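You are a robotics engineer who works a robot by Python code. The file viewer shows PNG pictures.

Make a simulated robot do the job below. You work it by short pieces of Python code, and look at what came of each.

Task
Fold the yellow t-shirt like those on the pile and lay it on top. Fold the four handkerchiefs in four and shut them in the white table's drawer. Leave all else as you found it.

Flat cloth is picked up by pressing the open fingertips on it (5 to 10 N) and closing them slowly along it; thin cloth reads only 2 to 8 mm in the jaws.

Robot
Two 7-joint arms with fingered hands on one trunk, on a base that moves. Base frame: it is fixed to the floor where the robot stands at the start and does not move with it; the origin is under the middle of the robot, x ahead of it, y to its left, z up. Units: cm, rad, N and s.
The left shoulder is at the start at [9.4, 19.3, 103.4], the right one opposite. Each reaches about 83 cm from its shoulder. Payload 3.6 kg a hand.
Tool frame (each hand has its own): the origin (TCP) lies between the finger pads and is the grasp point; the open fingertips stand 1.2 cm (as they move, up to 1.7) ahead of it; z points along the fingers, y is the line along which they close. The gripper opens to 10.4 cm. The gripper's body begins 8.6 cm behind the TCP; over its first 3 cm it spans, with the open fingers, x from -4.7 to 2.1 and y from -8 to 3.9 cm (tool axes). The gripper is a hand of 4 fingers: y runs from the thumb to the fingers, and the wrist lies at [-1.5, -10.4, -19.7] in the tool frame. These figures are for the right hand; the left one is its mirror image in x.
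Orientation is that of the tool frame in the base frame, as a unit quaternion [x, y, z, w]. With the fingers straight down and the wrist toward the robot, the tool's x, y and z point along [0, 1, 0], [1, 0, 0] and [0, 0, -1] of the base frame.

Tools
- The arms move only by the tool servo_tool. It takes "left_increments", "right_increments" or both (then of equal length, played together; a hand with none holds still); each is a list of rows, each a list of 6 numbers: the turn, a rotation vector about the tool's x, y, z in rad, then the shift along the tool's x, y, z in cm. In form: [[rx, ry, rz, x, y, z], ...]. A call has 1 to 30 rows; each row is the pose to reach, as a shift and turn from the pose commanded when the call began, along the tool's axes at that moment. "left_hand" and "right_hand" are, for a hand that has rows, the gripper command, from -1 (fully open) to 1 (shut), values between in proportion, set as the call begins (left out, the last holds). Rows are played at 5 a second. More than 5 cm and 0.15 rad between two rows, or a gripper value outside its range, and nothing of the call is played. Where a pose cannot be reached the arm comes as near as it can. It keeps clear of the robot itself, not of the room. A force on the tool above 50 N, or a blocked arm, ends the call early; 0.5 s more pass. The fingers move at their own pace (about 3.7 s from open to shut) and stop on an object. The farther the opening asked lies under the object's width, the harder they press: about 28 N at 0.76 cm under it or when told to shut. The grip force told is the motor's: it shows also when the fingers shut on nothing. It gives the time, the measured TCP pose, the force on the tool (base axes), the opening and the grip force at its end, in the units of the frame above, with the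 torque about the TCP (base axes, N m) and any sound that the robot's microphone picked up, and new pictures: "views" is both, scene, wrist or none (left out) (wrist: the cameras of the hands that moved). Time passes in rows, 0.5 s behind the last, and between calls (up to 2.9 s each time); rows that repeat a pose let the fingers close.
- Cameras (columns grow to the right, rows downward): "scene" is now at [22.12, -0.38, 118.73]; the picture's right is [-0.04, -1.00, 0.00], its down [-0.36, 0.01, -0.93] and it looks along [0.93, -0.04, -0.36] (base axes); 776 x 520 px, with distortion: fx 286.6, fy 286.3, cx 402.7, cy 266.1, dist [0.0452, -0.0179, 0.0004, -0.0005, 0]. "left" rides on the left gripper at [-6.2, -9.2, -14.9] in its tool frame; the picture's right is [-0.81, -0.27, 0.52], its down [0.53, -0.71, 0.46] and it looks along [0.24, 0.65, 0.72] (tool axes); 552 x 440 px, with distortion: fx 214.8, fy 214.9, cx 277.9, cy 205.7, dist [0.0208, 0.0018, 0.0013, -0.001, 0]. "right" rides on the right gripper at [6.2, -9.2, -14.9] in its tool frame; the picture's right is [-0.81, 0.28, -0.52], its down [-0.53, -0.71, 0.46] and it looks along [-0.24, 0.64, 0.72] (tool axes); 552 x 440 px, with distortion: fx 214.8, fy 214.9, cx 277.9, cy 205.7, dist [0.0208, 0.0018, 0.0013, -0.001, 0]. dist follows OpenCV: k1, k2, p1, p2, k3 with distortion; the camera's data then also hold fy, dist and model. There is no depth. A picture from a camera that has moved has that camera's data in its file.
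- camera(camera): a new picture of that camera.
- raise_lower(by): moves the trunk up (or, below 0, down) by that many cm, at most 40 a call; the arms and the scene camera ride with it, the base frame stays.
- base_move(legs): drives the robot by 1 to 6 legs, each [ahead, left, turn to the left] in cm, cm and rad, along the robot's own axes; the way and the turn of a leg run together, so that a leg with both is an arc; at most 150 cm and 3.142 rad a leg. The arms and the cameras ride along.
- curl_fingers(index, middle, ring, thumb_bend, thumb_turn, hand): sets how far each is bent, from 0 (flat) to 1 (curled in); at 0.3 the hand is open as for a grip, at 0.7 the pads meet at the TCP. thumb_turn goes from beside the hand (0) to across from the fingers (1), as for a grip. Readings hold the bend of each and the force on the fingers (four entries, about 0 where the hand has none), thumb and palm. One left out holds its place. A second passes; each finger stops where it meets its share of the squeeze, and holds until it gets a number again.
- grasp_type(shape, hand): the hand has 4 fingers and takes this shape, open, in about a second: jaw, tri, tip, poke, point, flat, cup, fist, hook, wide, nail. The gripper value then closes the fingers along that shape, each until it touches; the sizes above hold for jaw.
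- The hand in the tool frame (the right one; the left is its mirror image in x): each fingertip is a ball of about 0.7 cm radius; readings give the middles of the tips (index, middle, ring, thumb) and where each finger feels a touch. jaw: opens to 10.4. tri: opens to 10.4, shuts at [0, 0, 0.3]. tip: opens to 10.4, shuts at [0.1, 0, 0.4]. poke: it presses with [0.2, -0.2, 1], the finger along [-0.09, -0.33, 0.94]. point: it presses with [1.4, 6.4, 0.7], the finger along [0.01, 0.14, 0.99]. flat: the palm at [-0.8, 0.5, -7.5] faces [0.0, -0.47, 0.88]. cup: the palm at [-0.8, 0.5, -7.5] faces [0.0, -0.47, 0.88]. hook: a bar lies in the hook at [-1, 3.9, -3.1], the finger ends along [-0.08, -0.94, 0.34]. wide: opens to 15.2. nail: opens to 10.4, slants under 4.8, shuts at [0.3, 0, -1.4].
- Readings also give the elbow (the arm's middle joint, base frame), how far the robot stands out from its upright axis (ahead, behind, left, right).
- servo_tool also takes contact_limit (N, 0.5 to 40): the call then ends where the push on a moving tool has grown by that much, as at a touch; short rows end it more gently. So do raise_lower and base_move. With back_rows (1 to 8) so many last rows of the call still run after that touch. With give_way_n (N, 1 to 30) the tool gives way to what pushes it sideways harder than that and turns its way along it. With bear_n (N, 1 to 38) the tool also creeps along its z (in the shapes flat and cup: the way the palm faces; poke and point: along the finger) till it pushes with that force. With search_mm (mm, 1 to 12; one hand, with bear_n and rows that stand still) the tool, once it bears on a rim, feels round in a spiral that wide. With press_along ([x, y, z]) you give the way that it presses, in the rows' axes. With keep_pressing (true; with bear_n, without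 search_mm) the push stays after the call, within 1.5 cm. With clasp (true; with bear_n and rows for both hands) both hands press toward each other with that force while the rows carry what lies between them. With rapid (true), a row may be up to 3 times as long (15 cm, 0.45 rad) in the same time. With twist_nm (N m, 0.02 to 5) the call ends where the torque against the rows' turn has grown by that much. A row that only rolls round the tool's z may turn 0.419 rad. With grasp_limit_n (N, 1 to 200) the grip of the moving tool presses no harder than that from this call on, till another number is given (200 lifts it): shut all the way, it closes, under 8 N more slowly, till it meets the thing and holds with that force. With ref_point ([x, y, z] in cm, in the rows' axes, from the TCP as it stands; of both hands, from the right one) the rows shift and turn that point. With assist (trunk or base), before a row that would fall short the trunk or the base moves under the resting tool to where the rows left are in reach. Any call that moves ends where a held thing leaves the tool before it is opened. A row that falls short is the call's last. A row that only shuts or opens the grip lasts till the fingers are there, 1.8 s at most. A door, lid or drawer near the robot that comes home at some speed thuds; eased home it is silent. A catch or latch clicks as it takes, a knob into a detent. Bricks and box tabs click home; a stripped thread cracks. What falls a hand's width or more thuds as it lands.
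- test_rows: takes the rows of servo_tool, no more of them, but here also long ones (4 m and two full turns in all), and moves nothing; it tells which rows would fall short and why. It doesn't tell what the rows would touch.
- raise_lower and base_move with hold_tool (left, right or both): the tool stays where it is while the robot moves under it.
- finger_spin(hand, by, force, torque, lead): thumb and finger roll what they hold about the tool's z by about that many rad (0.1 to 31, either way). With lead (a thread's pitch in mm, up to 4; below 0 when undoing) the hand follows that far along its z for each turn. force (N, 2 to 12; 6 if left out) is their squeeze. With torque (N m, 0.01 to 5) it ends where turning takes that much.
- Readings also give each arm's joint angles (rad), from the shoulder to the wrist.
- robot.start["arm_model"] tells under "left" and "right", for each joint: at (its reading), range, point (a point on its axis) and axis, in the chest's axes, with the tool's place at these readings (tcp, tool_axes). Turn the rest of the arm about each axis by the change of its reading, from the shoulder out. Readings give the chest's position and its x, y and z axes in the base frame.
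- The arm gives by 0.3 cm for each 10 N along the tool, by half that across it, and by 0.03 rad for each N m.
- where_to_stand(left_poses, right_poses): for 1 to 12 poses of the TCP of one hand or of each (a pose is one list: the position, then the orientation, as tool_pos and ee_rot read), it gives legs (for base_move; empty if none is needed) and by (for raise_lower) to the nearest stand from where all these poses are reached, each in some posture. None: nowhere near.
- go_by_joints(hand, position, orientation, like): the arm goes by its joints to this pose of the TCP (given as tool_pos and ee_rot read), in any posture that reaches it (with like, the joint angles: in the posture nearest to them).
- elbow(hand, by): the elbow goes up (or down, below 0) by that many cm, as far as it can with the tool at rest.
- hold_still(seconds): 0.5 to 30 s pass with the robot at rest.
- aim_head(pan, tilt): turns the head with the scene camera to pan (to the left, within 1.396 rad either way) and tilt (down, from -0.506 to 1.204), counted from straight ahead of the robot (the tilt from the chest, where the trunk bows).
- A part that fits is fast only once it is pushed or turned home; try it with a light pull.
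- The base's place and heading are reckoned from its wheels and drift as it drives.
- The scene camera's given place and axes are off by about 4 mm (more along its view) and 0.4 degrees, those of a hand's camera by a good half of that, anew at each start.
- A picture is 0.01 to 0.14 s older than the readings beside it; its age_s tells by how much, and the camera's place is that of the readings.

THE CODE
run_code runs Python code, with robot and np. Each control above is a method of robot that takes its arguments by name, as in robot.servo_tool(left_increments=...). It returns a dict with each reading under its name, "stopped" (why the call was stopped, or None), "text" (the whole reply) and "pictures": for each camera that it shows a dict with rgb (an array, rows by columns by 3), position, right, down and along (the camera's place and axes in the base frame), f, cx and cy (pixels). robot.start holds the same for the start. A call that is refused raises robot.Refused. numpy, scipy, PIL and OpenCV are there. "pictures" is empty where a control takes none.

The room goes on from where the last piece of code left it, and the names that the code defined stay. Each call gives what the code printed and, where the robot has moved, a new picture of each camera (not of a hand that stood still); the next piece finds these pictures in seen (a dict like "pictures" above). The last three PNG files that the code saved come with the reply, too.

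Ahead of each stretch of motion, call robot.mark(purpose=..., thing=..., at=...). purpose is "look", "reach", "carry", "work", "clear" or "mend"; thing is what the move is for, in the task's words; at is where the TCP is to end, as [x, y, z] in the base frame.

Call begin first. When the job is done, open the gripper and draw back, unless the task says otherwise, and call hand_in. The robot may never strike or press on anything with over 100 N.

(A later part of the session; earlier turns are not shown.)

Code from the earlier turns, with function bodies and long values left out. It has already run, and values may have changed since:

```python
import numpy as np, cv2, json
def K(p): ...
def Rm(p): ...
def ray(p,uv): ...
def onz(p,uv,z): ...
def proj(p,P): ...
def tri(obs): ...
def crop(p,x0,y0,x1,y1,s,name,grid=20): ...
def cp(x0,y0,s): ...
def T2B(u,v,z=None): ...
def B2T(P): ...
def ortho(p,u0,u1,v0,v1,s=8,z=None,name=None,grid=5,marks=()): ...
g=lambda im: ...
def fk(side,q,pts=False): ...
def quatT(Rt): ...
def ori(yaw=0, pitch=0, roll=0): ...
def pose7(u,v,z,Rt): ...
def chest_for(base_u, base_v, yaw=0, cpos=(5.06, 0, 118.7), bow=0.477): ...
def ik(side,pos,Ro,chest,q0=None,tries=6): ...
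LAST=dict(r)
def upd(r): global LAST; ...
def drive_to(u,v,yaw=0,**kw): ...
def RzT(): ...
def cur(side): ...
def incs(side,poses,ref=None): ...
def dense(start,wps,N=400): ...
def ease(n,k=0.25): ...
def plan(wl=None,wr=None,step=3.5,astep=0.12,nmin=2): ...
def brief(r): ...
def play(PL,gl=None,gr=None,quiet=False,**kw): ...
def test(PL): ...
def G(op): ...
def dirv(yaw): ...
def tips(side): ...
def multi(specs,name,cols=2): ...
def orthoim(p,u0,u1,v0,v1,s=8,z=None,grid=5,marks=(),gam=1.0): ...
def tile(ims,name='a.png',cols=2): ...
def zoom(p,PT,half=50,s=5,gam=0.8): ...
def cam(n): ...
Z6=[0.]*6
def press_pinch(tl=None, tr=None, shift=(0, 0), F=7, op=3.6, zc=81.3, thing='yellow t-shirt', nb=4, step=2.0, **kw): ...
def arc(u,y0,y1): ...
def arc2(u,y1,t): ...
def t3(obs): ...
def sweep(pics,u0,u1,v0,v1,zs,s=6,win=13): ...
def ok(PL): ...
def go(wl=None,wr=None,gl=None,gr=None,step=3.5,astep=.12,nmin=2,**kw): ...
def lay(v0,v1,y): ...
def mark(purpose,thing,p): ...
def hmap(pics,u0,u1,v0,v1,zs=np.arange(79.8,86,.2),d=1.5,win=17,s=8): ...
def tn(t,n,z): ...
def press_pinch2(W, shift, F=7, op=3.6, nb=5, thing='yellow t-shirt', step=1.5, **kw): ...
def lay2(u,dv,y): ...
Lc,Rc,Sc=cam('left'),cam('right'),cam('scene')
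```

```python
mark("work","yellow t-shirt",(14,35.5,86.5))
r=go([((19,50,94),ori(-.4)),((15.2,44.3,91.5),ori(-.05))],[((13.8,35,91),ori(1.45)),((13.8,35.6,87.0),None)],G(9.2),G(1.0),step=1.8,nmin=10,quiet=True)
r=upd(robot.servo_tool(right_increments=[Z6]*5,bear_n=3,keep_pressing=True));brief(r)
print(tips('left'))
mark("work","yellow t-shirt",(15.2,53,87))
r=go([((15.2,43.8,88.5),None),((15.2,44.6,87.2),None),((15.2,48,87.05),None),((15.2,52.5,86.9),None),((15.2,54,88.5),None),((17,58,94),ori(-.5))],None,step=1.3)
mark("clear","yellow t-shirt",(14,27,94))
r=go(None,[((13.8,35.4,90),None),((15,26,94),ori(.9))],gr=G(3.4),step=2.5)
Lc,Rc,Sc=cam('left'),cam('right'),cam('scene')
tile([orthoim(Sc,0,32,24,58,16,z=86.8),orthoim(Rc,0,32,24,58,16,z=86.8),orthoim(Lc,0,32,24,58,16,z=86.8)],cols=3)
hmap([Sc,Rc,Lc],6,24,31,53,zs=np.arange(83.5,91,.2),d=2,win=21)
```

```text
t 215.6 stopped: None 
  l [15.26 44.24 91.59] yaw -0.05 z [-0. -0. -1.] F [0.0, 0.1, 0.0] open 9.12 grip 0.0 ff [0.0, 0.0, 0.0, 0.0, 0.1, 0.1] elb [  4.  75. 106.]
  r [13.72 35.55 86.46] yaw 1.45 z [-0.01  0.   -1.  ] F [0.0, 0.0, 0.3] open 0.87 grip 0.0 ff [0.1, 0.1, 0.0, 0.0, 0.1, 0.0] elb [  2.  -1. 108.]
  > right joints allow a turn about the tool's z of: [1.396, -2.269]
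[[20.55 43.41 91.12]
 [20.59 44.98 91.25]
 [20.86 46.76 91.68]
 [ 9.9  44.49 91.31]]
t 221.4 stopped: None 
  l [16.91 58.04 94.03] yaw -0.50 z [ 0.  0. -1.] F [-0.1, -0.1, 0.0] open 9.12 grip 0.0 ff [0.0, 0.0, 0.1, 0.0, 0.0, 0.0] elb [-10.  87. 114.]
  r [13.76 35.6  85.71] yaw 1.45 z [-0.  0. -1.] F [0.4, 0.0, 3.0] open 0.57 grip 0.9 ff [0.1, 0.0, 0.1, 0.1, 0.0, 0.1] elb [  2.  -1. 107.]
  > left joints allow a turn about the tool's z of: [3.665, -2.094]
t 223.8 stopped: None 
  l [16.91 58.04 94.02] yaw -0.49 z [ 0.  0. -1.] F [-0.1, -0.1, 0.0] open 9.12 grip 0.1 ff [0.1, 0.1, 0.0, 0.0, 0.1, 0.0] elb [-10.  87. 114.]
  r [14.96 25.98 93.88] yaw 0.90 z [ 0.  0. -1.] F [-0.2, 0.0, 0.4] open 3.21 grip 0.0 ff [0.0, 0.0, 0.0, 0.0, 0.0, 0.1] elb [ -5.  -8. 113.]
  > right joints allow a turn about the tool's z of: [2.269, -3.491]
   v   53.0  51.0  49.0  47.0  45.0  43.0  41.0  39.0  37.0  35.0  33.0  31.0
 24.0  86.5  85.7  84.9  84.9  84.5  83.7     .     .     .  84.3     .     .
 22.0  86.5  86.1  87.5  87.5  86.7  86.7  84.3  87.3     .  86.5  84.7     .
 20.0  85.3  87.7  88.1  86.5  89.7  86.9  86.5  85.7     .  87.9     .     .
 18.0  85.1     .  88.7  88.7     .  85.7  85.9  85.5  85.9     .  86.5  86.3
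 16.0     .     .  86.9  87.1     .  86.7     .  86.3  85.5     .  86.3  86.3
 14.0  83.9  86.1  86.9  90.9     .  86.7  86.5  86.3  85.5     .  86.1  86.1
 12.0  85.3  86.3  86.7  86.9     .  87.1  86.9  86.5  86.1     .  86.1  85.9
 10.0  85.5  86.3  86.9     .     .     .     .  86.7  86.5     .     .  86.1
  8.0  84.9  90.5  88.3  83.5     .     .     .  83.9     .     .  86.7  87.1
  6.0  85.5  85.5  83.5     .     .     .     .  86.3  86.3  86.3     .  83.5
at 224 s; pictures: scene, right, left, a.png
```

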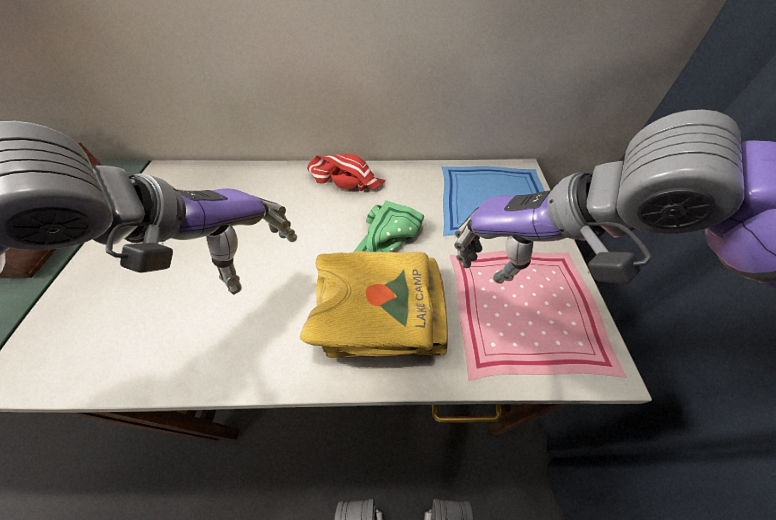

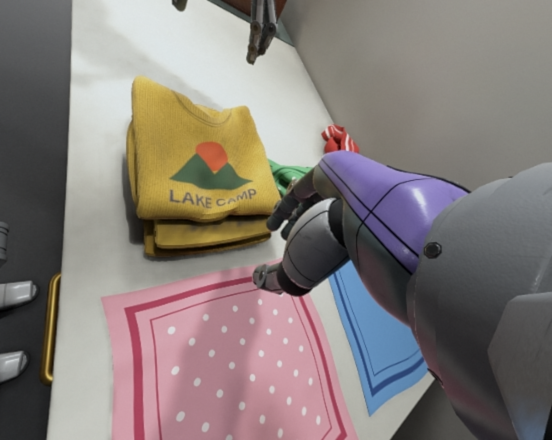

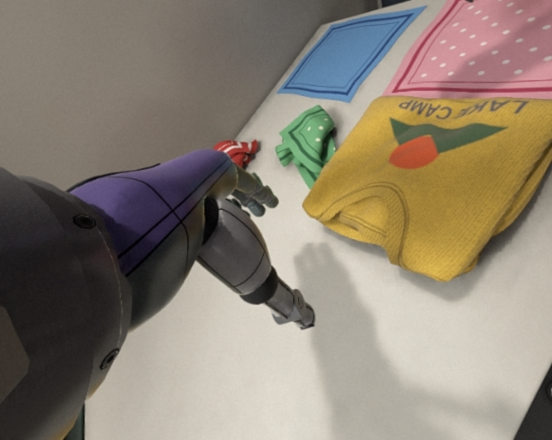

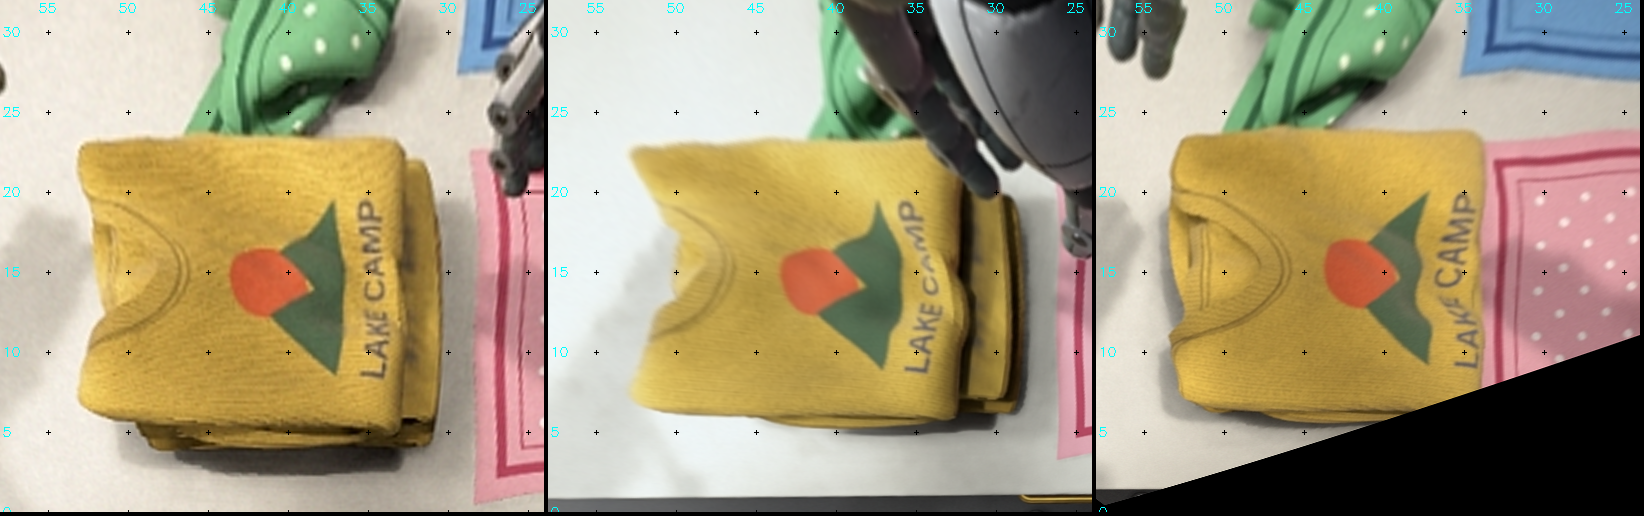

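```python
mark("reach","pink handkerchief",(25,4.5,86))
r=upd(robot.elbow(hand='right',by=-16));brief(r)
print(r['stands out'])
r=drive_to(-37,31);brief(r);print(r['stands out'])
Lc,Rc,Sc=cam('left'),cam('right'),cam('scene')
tile([orthoim(Sc,-3,62,-3,35,12,z=80.05),orthoim(Rc,-3,62,-3,35,12,z=80.05),orthoim(Lc,-3,62,-3,35,12,z=80.05)],cols=3)
```

```text
t 225.6 stopped: None 
  l [16.93 58.02 94.05] yaw -0.50 z [ 0.  0. -1.] F [0.0, -0.1, 0.0] open 9.12 grip 0.0 ff [0.1, 0.0, 0.0, 0.0, 0.0, 0.1] elb [-10.  87. 114.]
  r [15.07 25.9  93.94] yaw 0.90 z [ 0.  0. -1.] F [0.2, -0.6, 0.3] open 3.21 grip 0.1 ff [0.0, 0.0, 0.1, 0.0, 0.0, 0.1] elb [-6.  0. 96.]
[51.0, 26.0, 56.0, 45.0]
base [-36.75  31.51] -0.003 None
t 227.2 stopped: None 
  l [ 6.39 52.15 94.05] yaw -0.49 z [ 0.  0. -1.] F [0.0, 0.1, 0.1] open 9.12 grip 0.1 ff [0.0, 0.1, 0.0, 0.0, 0.1, 0.0] elb [-21.  81. 114.]
  r [ 4.8  20.1  93.93] yaw 0.91 z [ 0.  0. -1.] F [0.1, -0.1, 0.3] open 3.21 grip 0.2 ff [0.0, 0.0, 0.1, 0.0, 0.1, 0.1] elb [-16.  -6.  96.]
[51.0, 26.0, 56.0, 45.0]
at 227 s; pictures: scene, right, left, a.png
```

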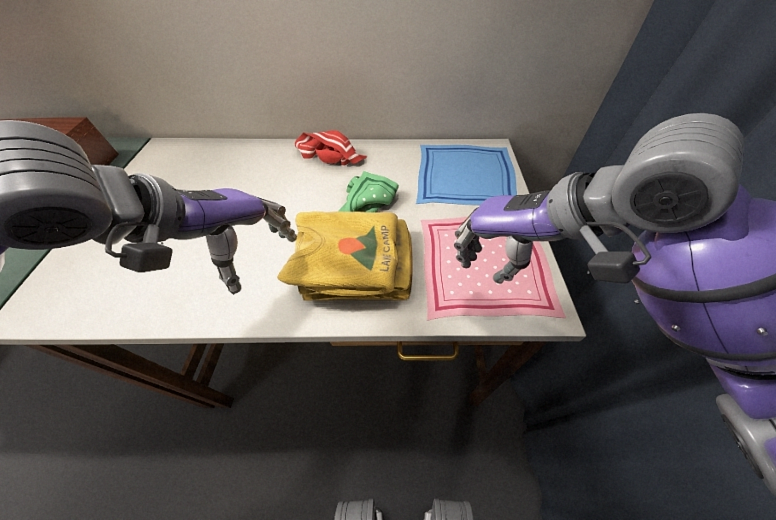

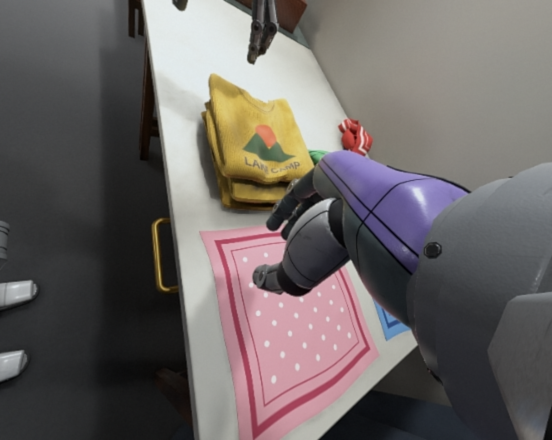

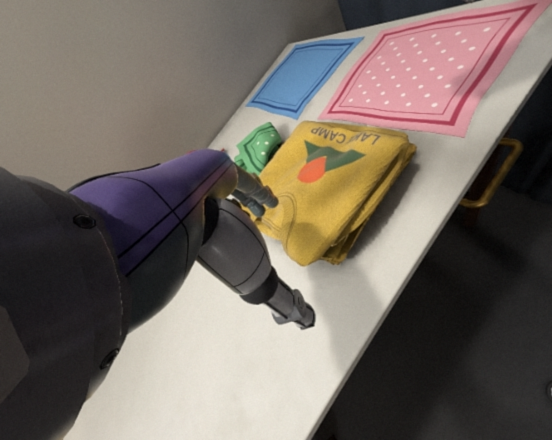

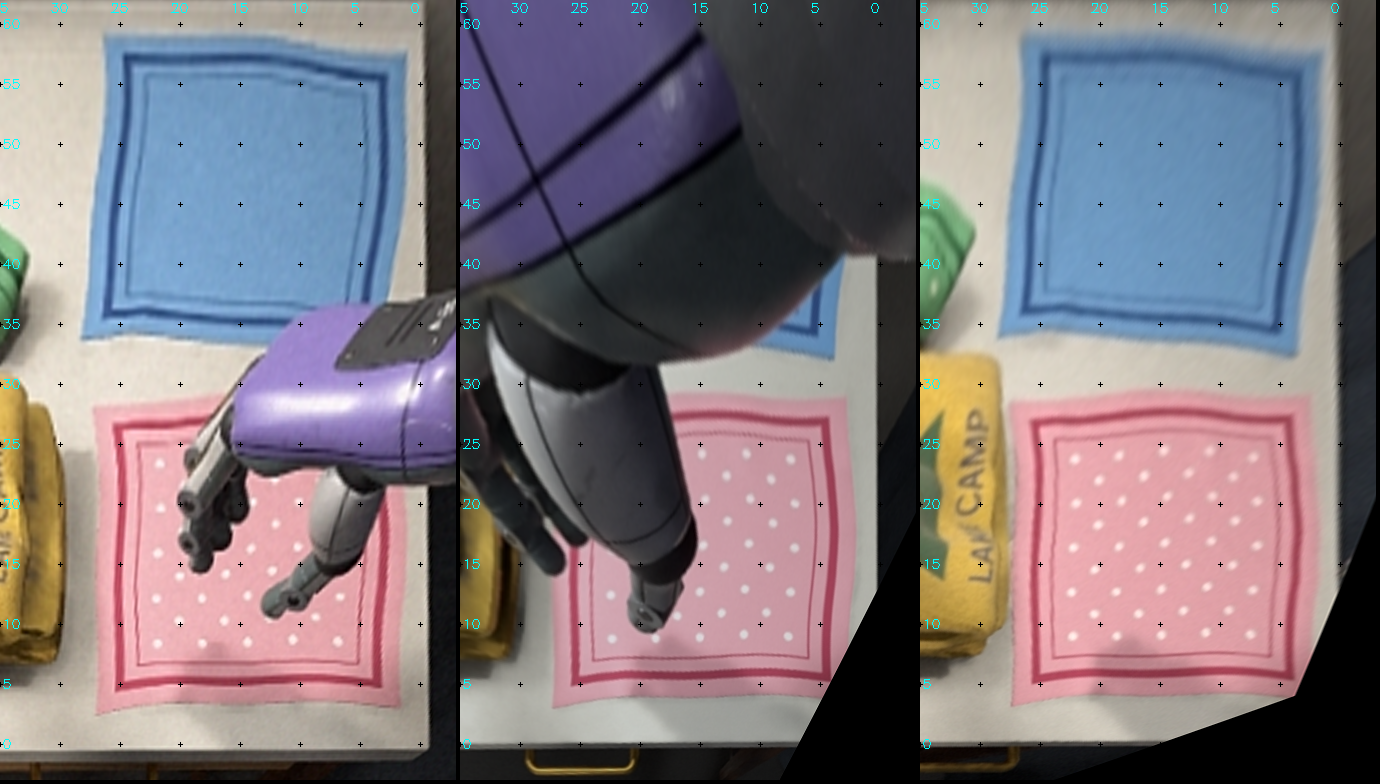

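```python
def ext():
    b=B2T(list(LAST['robot x, y, heading'][:2])+[0]);return round(b[1]-LAST['stands out'][3],1)
mark("reach","pink handkerchief",(26.7,4.6,84))
r=upd(robot.elbow(hand='right',by=-5));brief(r);print('right extent v',ext())
yl,yr=0.0,0.0
r=go([((16,40,94),ori(-.3)),((25,27,91),ori(-.05)),((26.4,25.0,87),ori(yl)),((26.4,25.0,84),None)],
     [((14,15,92),ori(.35)),((23,7.5,88),ori(.05)),((26.7,5.0,84),ori(yr))],G(3.0),G(3.0),step=3.3);print('right extent v',ext())
Lc,Rc=cam('left'),cam('right');mk=list(tips('left'))+list(tips('right'))
tile([orthoim(Lc,15,37,12,34,22,z=80.05,marks=mk),orthoim(Rc,15,37,-2,20,22,z=80.05,marks=mk)])
```

```text
t 228.2 stopped: None 
  l [ 6.41 52.19 94.02] yaw -0.49 z [ 0.  0. -1.] F [-0.1, 0.1, 0.1] open 9.12 grip 0.0 ff [0.1, 0.0, 0.1, 0.1, 0.1, 0.0] elb [-21.  80. 114.]
  r [ 4.81 20.08 93.9 ] yaw 0.91 z [-0.  0. -1.] F [-0.1, 0.0, 0.1] open 3.21 grip 0.1 ff [0.0, 0.0, 0.0, 0.0, 0.0, 0.0] elb [-17.   2.  91.]
right extent v -4.5
t 232.4 stopped: None 
  l [26.53 25.   84.1 ] yaw 0.00 z [ 0.   -0.01 -1.  ] F [0.0, -0.2, -0.1] open 3.03 grip 0.1 ff [0.0, 0.0, 0.0, 0.0, 0.0, 0.0] elb [ -1.  50. 106.]
  r [26.74  5.01 84.12] yaw 0.00 z [-0. -0. -1.] F [-0.1, 0.1, 0.2] open 3.06 grip 0.0 ff [0.0, 0.0, 0.0, 0.1, 0.0, 0.0] elb [-11.   0.  96.]
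  > left joints allow a turn about the tool's z of: [1.396, -0.873]
  > right joints allow a turn about the tool's z of: [1.047, -1.222]
right extent v -6.5
at 232 s; pictures: scene, right, left, a.png
```

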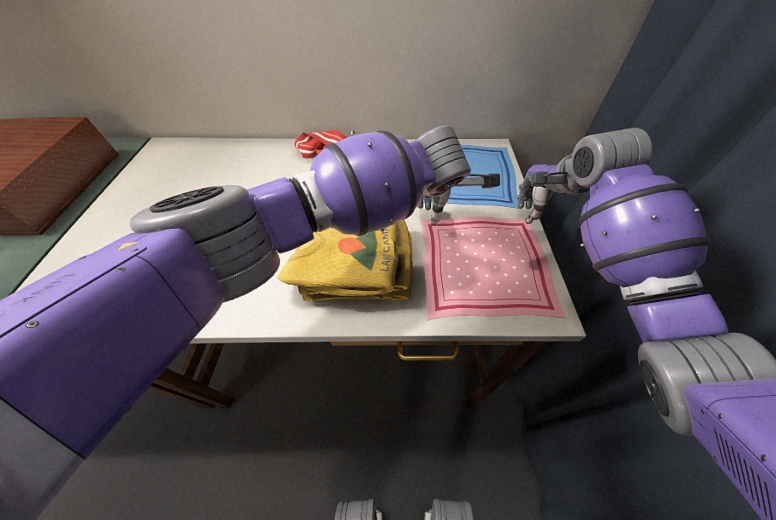

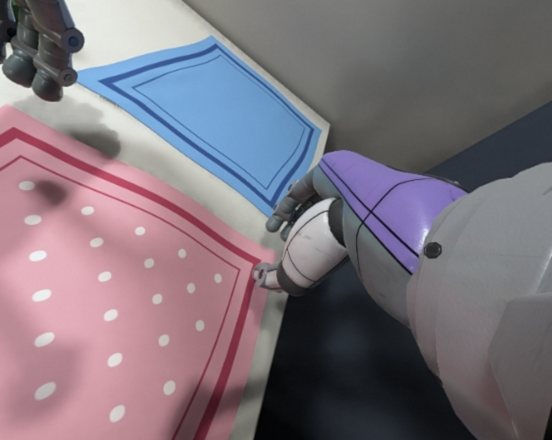

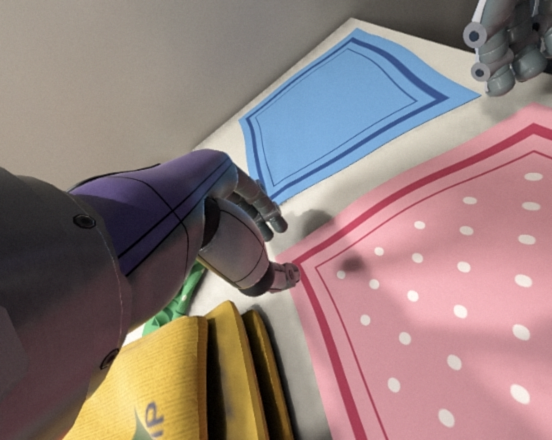

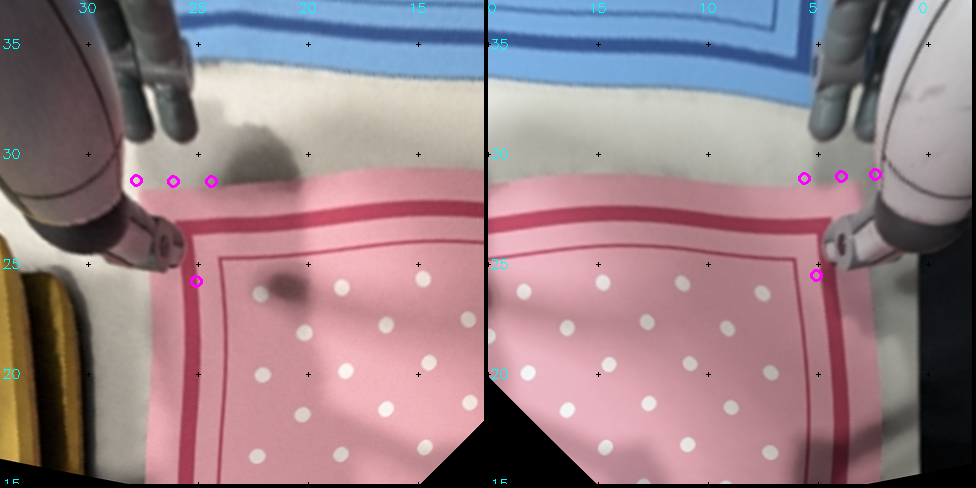

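```python
TH_="pink handkerchief"
r=press_pinch2({'left':[((26.35,25.0,81.6),None)],'right':[((26.55,5.0,81.6),None)]},{'left':-1.5,'right':-1.5},F=7,op=3.0,nb=5,step=1.0,thing=TH_)
Lc,Rc,Sc=cam('left'),cam('right'),cam('scene')
tile([zoom(Lc,cur('left')[0],70,4),zoom(Rc,cur('right')[0],70,4),orthoim(Sc,-3,35,-3,35,14,z=80.05)],cols=3)
```

```text
t 235.2 stopped: None 
  l [26.37 24.97 81.2 ] yaw 0.00 z [ 0.   -0.01 -1.  ] F [0.1, -0.3, 7.2] open 3.06 grip 0.0 ff [0.0, 0.1, 0.1, 0.0, 0.1, 0.0] elb [ -1.  49. 105.]
  r [26.53  5.01 81.18] yaw 0.00 z [ 0. -0. -1.] F [-0.6, -0.6, 7.1] open 3.15 grip 0.0 ff [0.0, 0.0, 0.0, 0.0, 0.0, 0.0] elb [-12.   1.  95.]
  > left joints allow a turn about the tool's z of: [1.222, -0.698]
  > right joints allow a turn about the tool's z of: [1.047, -1.222]
t 237.3 stopped: None 
  l [24.85 24.92 81.24] yaw 0.00 z [ 0.   -0.01 -1.  ] F [0.3, -1.9, 6.6] open 0.0 grip 27.7 ff [0.0, 0.0, 0.1, 0.1, 0.0, 0.1] elb [ -2.  50. 104.]
  r [25.08  5.18 81.29] yaw 0.01 z [ 0. -0. -1.] F [-2.3, 1.6, 7.7] open 0.0 grip 28.0 ff [0.0, 0.1, 0.0, 0.1, 0.0, 0.1] elb [-13.   0.  94.]
  > left joints allow a turn about the tool's z of: [1.396, -0.873]
  > right joints allow a turn about the tool's z of: [1.047, -1.396]
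at 238 s; pictures: scene, right, left, a.png
```

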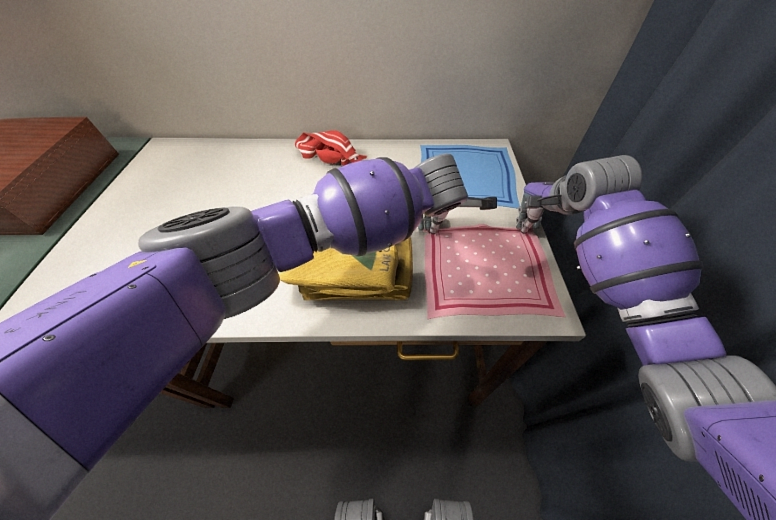

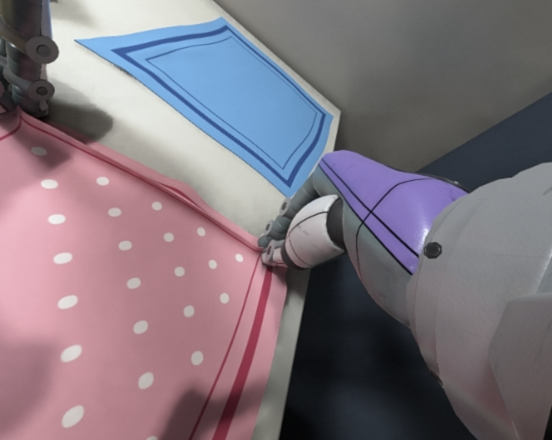

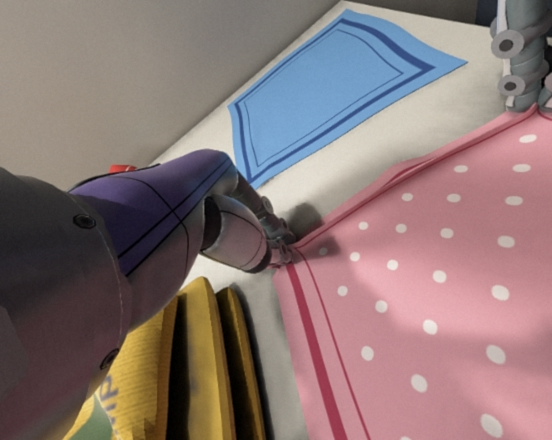

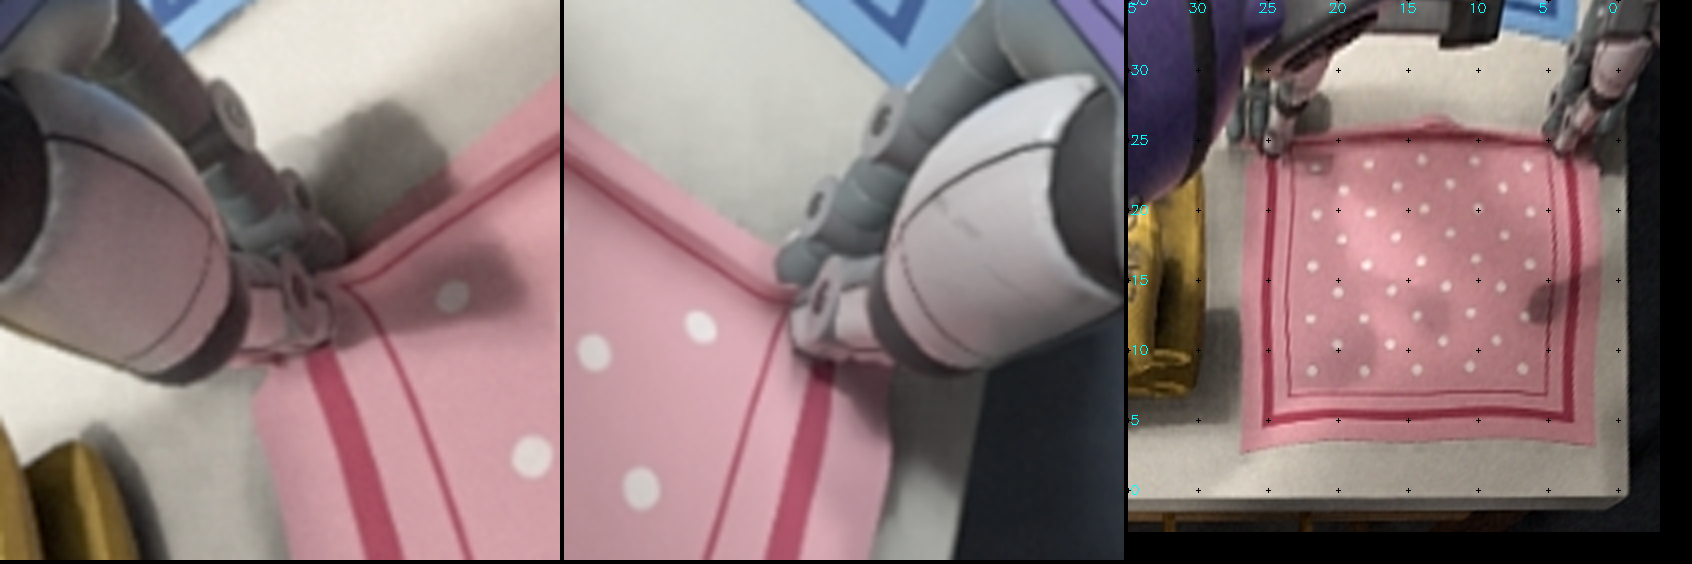

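```python
mark("work",TH_,(7.4,4.7,82.3))
def foldu(u0,u1,v0,v1,y0=0,y1=0,zend=82.3,pend=.45,hk=.8):
    d=abs(u0-u1)/2;c=(u0+u1)/2;sg=np.sign(u0-u1);W=[]
    for a_ in (0.35,0.9,1.57,2.25,2.75,np.pi):
        f=a_/np.pi;W.append(((c+sg*d*np.cos(a_)*(1 if a_ in(np.pi,) else .97),v0+(v1-v0)*f,81.3+(zend-81.3)*f+hk*d*np.sin(a_)),ori(y0+(y1-y0)*f,sg*pend*f)))
    return W
r=go(foldu(24.85,7.3,24.92,24.8),foldu(25.08,7.6,5.18,4.7),step=1.6);print('ext',ext())
Lc,Rc,Sc=cam('left'),cam('right'),cam('scene')
tile([zoom(Lc,cur('left')[0],110,2.5),zoom(Rc,cur('right')[0],110,2.5),orthoim(Sc,-3,35,-3,35,14,z=80.2)],cols=3)
```

```text
t 242.1 stopped: None 
  l [ 7.27 24.79 82.15] yaw -0.00 z [ 0.43  0.   -0.9 ] F [0.9, -4.9, 2.5] open 0.0 grip 28.0 ff [0.1, 0.0, 0.0, 0.0, 0.0, 0.0] elb [-6. 55. 99.]
  r [ 7.5   4.81 81.97] yaw -0.00 z [ 0.43  0.   -0.9 ] F [-1.6, 4.8, 0.6] open 0.0 grip 27.7 ff [0.1, 0.0, 0.0, 0.1, 0.1, 0.0] elb [-39.  -1.  91.]
  > left joints allow a turn about the tool's z of: [1.92, -1.222]
  > right joints allow a turn about the tool's z of: [0.524, -0.873]
ext -7.5
at 242 s; pictures: scene, right, left, a.png
```

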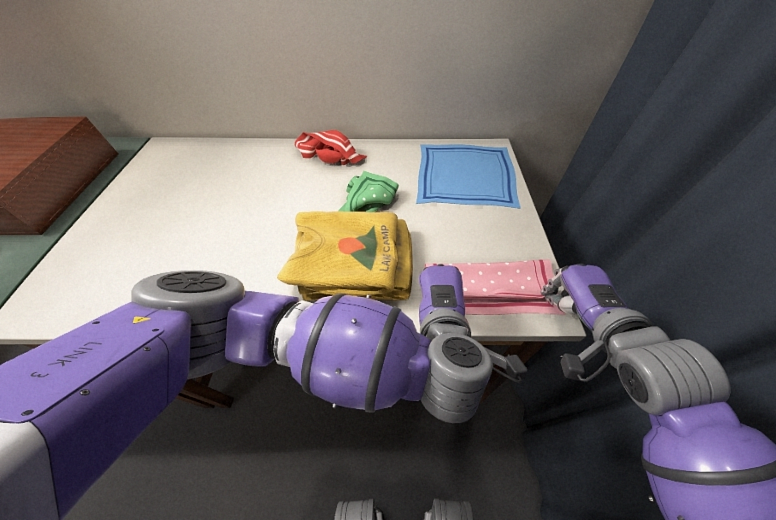

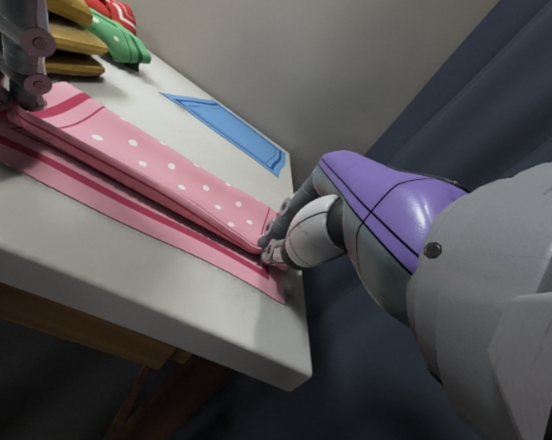

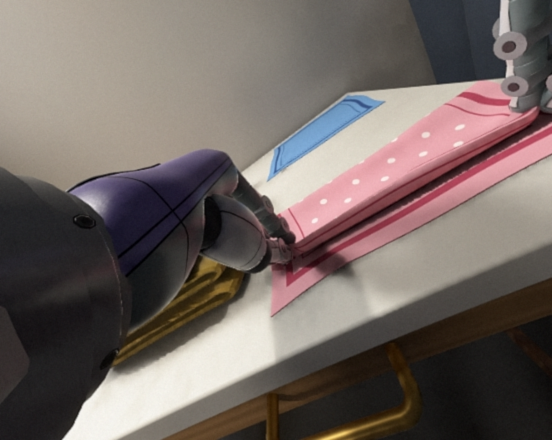

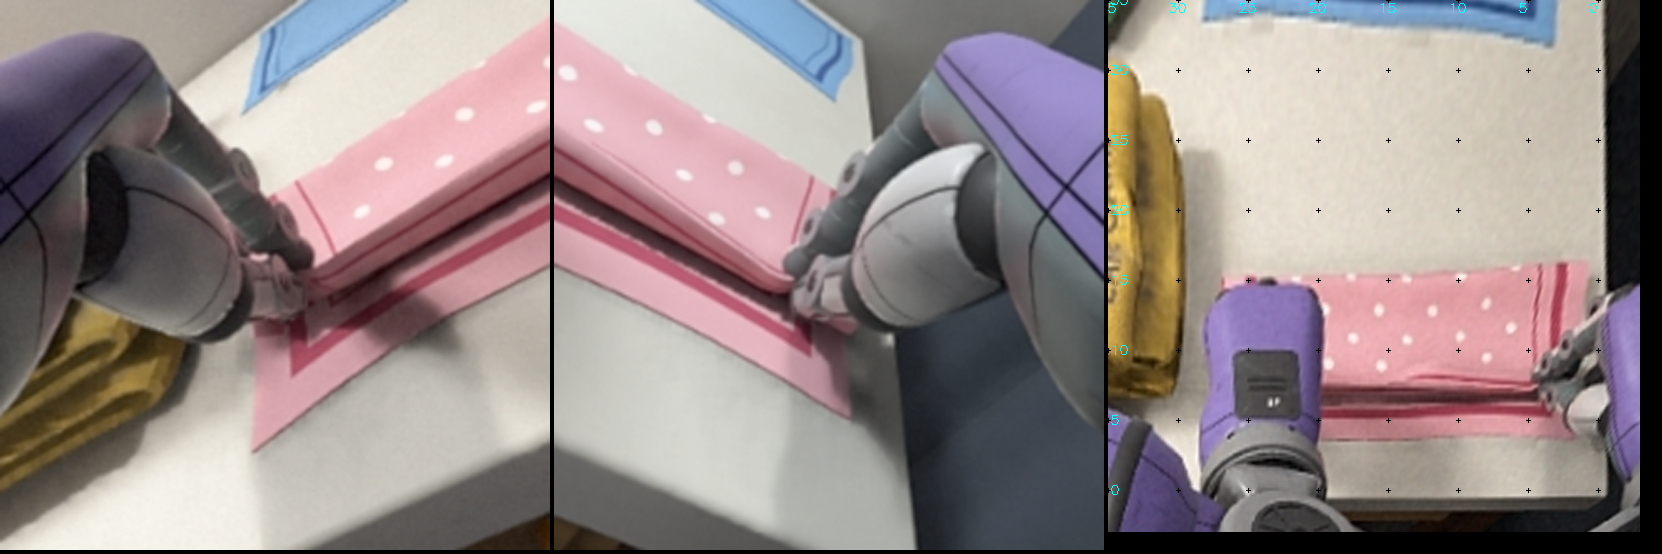

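```python
mark("work",TH_,(0.8,4.9,82))
def sweepu(u0,v,sg=-1,L=6.6,z=82.0,y=0):
    return [((u0+sg*.6,v,z+.45),ori(y,-sg*.3)),((u0+sg*2.6,v,z+.2),ori(y,0)),((u0+sg*L,v,z),ori(y,sg*.14))]
r=go(sweepu(7.3,24.65),sweepu(7.5,4.95),G(2.0),G(2.0),step=.9,astep=.1,nmin=8,quiet=True)
mark("clear",TH_,(9,6,90))
r=go([((1,24.6,83.5),ori(0,-.2)),((5,23,88),ori(-.3,-.15)),((9,20,91),ori(-.8))],[((1.3,5,83.5),ori(0,-.2)),((6,4,87),ori(0,-.15)),((22,3,91),ori(0))],step=3);print('ext',ext())
Lc,Rc,Sc=cam('left'),cam('right'),cam('scene')
tile([orthoim(p,-3,22,-3,32,16,z=80.2) for p in(Sc,Lc,Rc)],cols=3)
```

```text
t 248.5 stopped: None 
  l [ 9. 20. 91.] yaw -0.80 z [-0. -0. -1.] F [0.0, -0.1, -0.1] open 2.01 grip 0.0 ff [0.0, 0.0, 0.0, 0.0, 0.0, 0.0] elb [ -2.  57. 106.]
  r [22.05  3.07 90.88] yaw 0.01 z [-0.01  0.   -1.  ] F [-0.3, -0.3, -0.1] open 1.83 grip 0.0 ff [0.1, 0.0, 0.1, 0.0, 0.0, 0.0] elb [-13.  -4.  97.]
  > left joints allow a turn about the tool's z of: [2.443, -2.269]
  > right joints allow a turn about the tool's z of: [1.222, -1.92]
ext -10.5
at 249 s; pictures: scene, right, left, a.png
```

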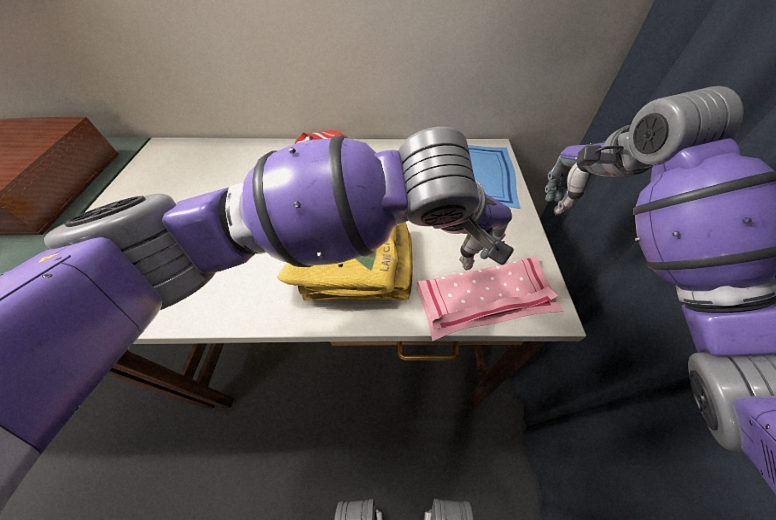

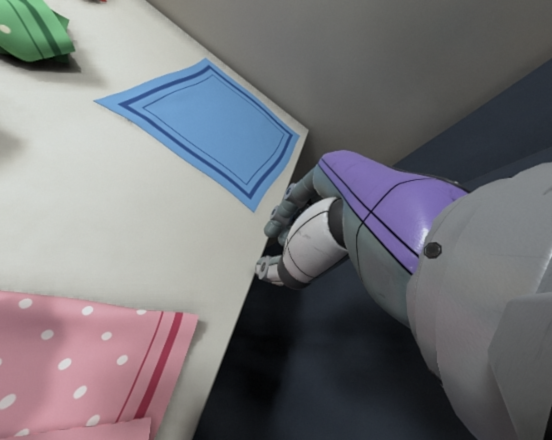

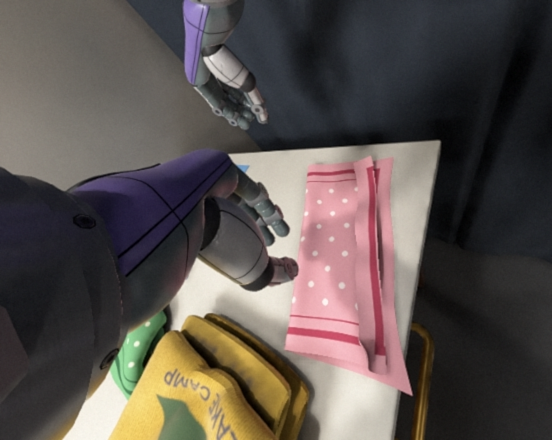

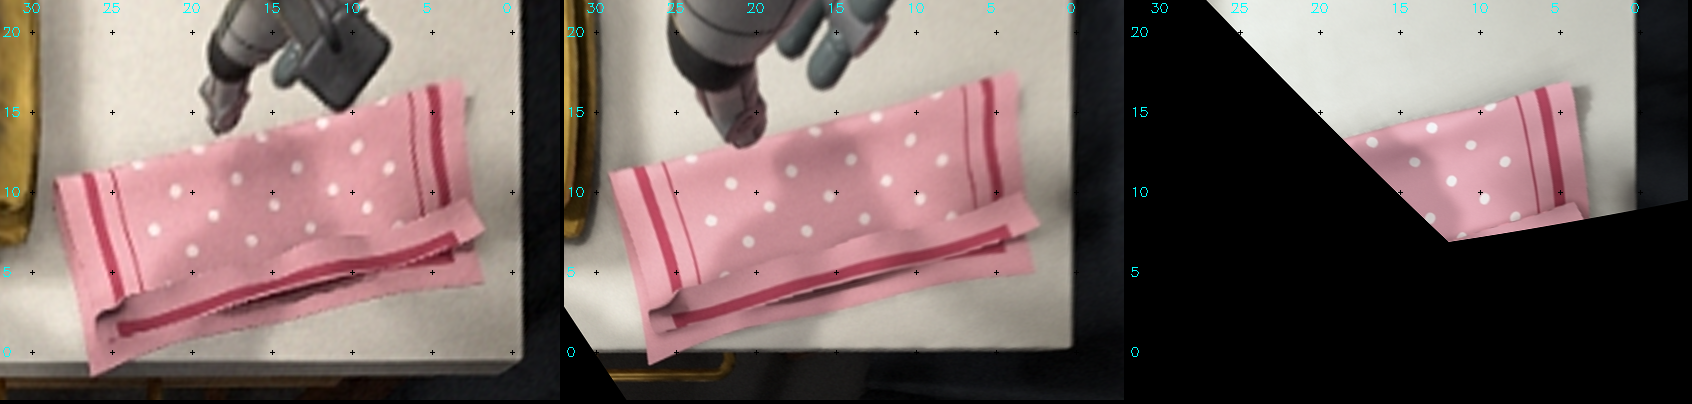

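```python
MEND=True
yl,yr=0.08,0.25
mark("reach",TH_,(9.4,5.7,81.7))
r=go([((6,20.5,86),ori(-.15)),((5.1,20.5,83),ori(yl))],[((12,5,87),ori(.15)),((9.4,5.7,83),ori(yr))],G(1.0),G(1.0),step=2.5);print('ext',ext())
Lc,Rc=cam('left'),cam('right');mk=list(tips('left'))+list(tips('right'))
tile([orthoim(Lc,-3,17,10,32,22,z=80.6,marks=mk),orthoim(Rc,-1,19,-2,20,22,z=80.6,marks=mk)])
```

```text
t 251.0 stopped: None 
  l [ 5.14 20.46 83.02] yaw 0.09 z [-0.   -0.01 -1.  ] F [0.1, -0.1, -0.3] open 0.99 grip 0.1 ff [0.1, 0.0, 0.0, 0.1, 0.0, 0.0] elb [-5. 50. 99.]
  r [ 9.39  5.68 83.  ] yaw 0.25 z [ 0.  0. -1.] F [-0.1, 0.4, 0.1] open 1.08 grip 0.0 ff [0.0, 0.0, 0.0, 0.1, 0.1, 0.1] elb [-27.  -6.  93.]
  > left joints allow a turn about the tool's z of: [4.189, -0.698]
  > right joints allow a turn about the tool's z of: [0.698, -3.491]
ext -13.5
at 251 s; pictures: scene, right, left, a.png
```

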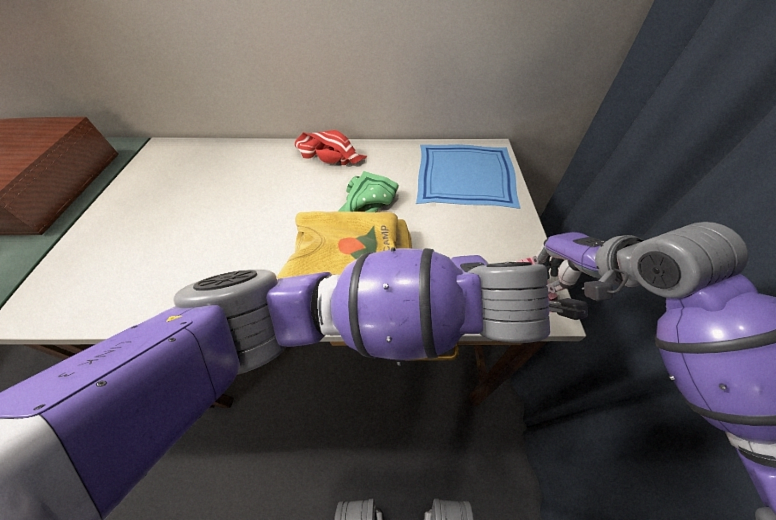

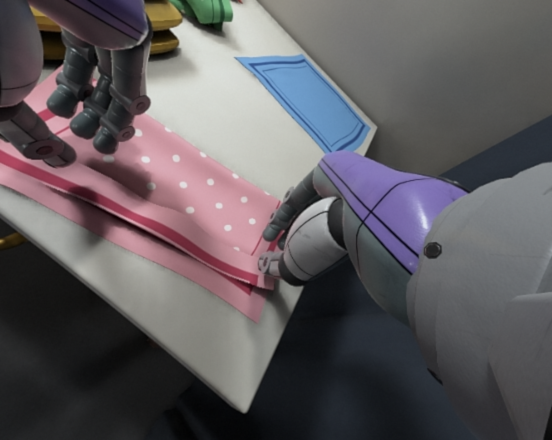

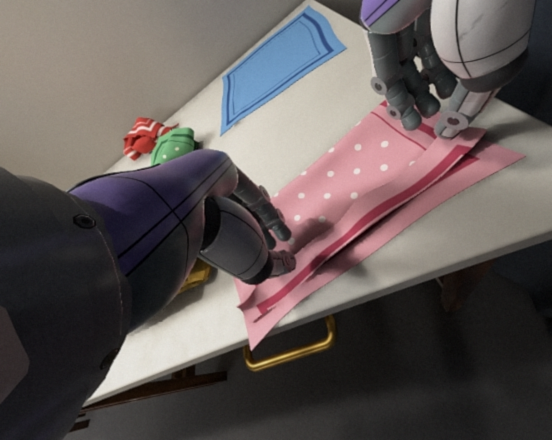

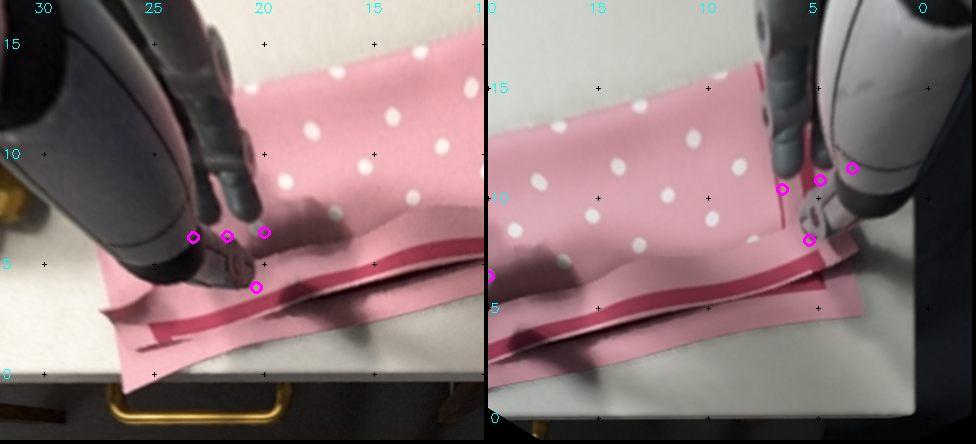

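```python
r=upd(robot.elbow(hand='right',by=-3.5));print('ext',ext())
r=go([((5.2,20.5,81.5),None)],[((9.45,5.7,81.5),None)],step=1,quiet=True)
r=upd(robot.servo_tool(left_increments=[Z6]*4,right_increments=[Z6]*4,bear_n=2.5));brief(r)
mark("work",TH_,(7,5.1,81.3))
rows=[[0,0,0,0,-2.4*min(1,(i+1)/8.5),0] for i in range(10)]
r=upd(robot.servo_tool(left_increments=rows,right_increments=rows,left_hand=G(5.8),right_hand=G(5.8),bear_n=2.5));brief(r);print('ext',ext())
Lc,Rc=cam('left'),cam('right')
tile([orthoim(Lc,-3,19,0,32,18,z=80.3),orthoim(Rc,-3,19,-2,30,18,z=80.3)])
```

```text
ext -7.5
t 254.1 stopped: None 
  l [ 5.23 20.46 81.33] yaw 0.09 z [-0.   -0.01 -1.  ] F [0.1, -0.7, 3.1] open 1.11 grip 0.0 ff [0.0, 0.1, 0.0, 0.0, 0.0, 0.1] elb [-6. 50. 98.]
  r [ 9.41  5.67 81.45] yaw 0.25 z [ 0.  0. -1.] F [-0.4, -0.3, 3.0] open 0.87 grip 0.1 ff [0.0, 0.1, 0.0, 0.0, 0.0, 0.0] elb [-27.  -1.  90.]
  > left joints allow a turn about the tool's z of: [3.84, -0.349]
  > right joints allow a turn about the tool's z of: [0.524, -3.491]
t 256.6 stopped: None 
  l [ 2.83 20.27 81.26] yaw 0.08 z [-0.   -0.01 -1.  ] F [0.6, -0.2, 4.1] open 2.97 grip 1.1 ff [0.1, 0.1, 0.1, 0.0, 0.0, 0.0] elb [-6. 50. 97.]
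  r [ 7.17  5.15 81.27] yaw 0.25 z [ 0.01  0.   -1.  ] F [0.5, 0.9, 3.4] open 2.25 grip 0.8 ff [0.1, 0.1, 0.0, 0.0, 0.0, 0.0] elb [-29.  -1.  90.]
  > left joints allow a turn about the tool's z of: [4.363, -0.873]
  > right joints allow a turn about the tool's z of: [0.524, -3.665]
ext -7.5
at 257 s; pictures: scene, right, left, a.png
```

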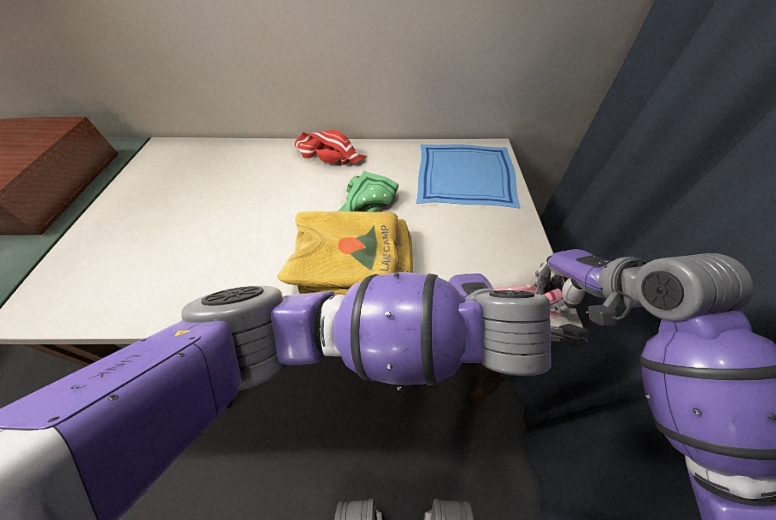

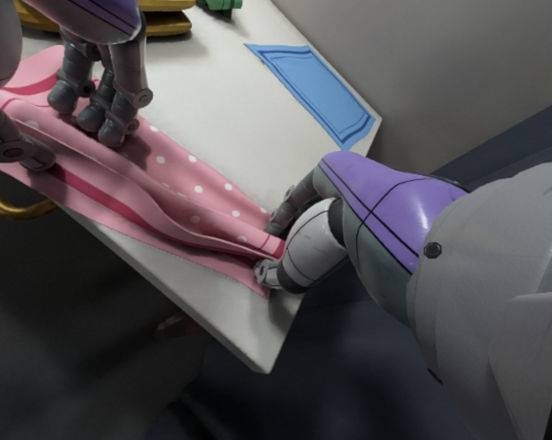

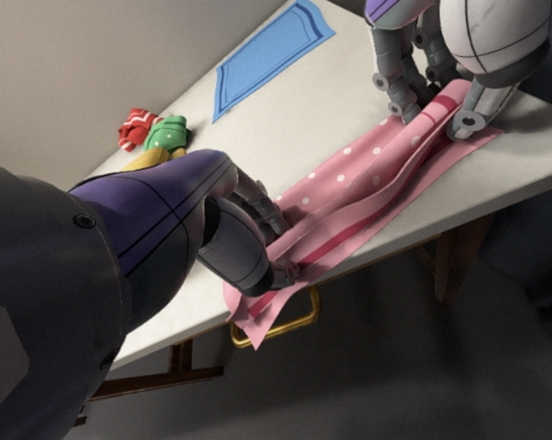

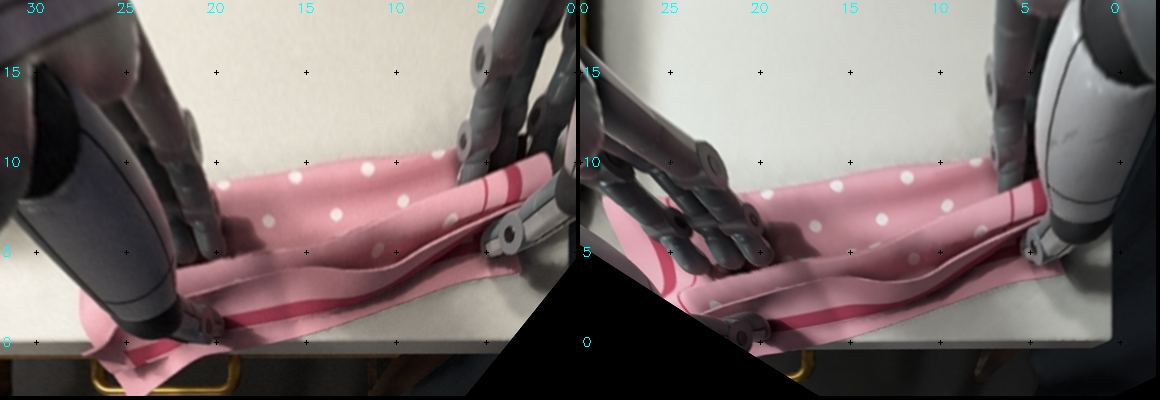

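```python
print(LAST['text'])
print(tips('left'),tips('right'))
Lc,Rc=seen['left'],seen['right']
crop(Lc,200,50,520,360,3,'a.png');crop(Rc,0,20,320,320,3,'b.png')
```

```text
time: 256.6
left_tool_pos: [91.52, 12.24, 81.26]
left_ee_rot: [0.589, 0.808, -0.002, 0.002]
left_wrist_force: [0.6, -0.2, 4.1]
left_torque: [0.01, -0.04, 0.01]
left_opening: 2.97
left_gripper_force: 1.1
left_shape: jaw
left_bend: [0.6, 0.61, 0.63, 0.58, 1.0]
left_finger forces: [0.1, 0.1, 0.1, 0.0, 0.0, 0.0]
left_fingertips: [[-0.59, 1.99, 0.42], [1.07, 2.1, 0.31], [2.65, 1.69, 0.01], [0.04, -2.01, 0.16]]
left_joint angles: [1.312, 0.059, -1.499, 1.852, 0.201, -1.848, 1.616]
left_elbow: [75.9, 38.8, 97.1]
right_tool_pos: [99.13, -1.53, 81.27]
right_ee_rot: [0.521, 0.854, 0.003, 0.002]
right_wrist_force: [0.5, 0.9, 3.4]
right_torque: [-0.01, -0.08, 0.0]
right_opening: 2.25
right_gripper_force: 0.8
right_shape: jaw
right_bend: [0.65, 0.62, 0.67, 0.6, 1.0]
right_finger forces: [0.1, 0.1, 0.0, 0.0, 0.0, 0.0]
right_fingertips: [[0.64, 1.39, 0.46], [-1.14, 1.76, 0.31], [-2.72, 1.11, 0.08], [0.01, -2.04, 0.3]]
right_joint angles: [0.394, 0.431, 0.134, 2.143, 0.567, -1.412, -0.096]
right_elbow: [65.1, -15.9, 89.6]
left joints allow a turn about the tool's z of: [4.363, -0.873]
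right joints allow a turn about the tool's z of: [0.524, -3.665]
trunk travel left (down, up): [-41.3, 12.3]
robot x, y, heading: [50.38, 14.29, 0.223]
stands out: [50.0, 26.0, 26.0, 39.0]
chest position: [55.41, 15.41, 118.86]
chest axes: [[0.8669, 0.1989, -0.457], [-0.2237, 0.9747, -0.0002], [0.4454, 0.1024, 0.8895]]
head pan, tilt: [0.0, 0.951]
[[ 4.87 19.85 80.84]
 [ 4.84 21.51 80.94]
 [ 4.29 23.05 81.23]
 [ 0.83 20.14 81.1 ]] [[ 8.36  6.11 80.82]
 [ 9.15  4.48 80.97]
 [ 8.91  2.78 81.2 ]
 [ 5.19  4.65 80.96]]
at 257 s; pictures: a.png, b.png
```

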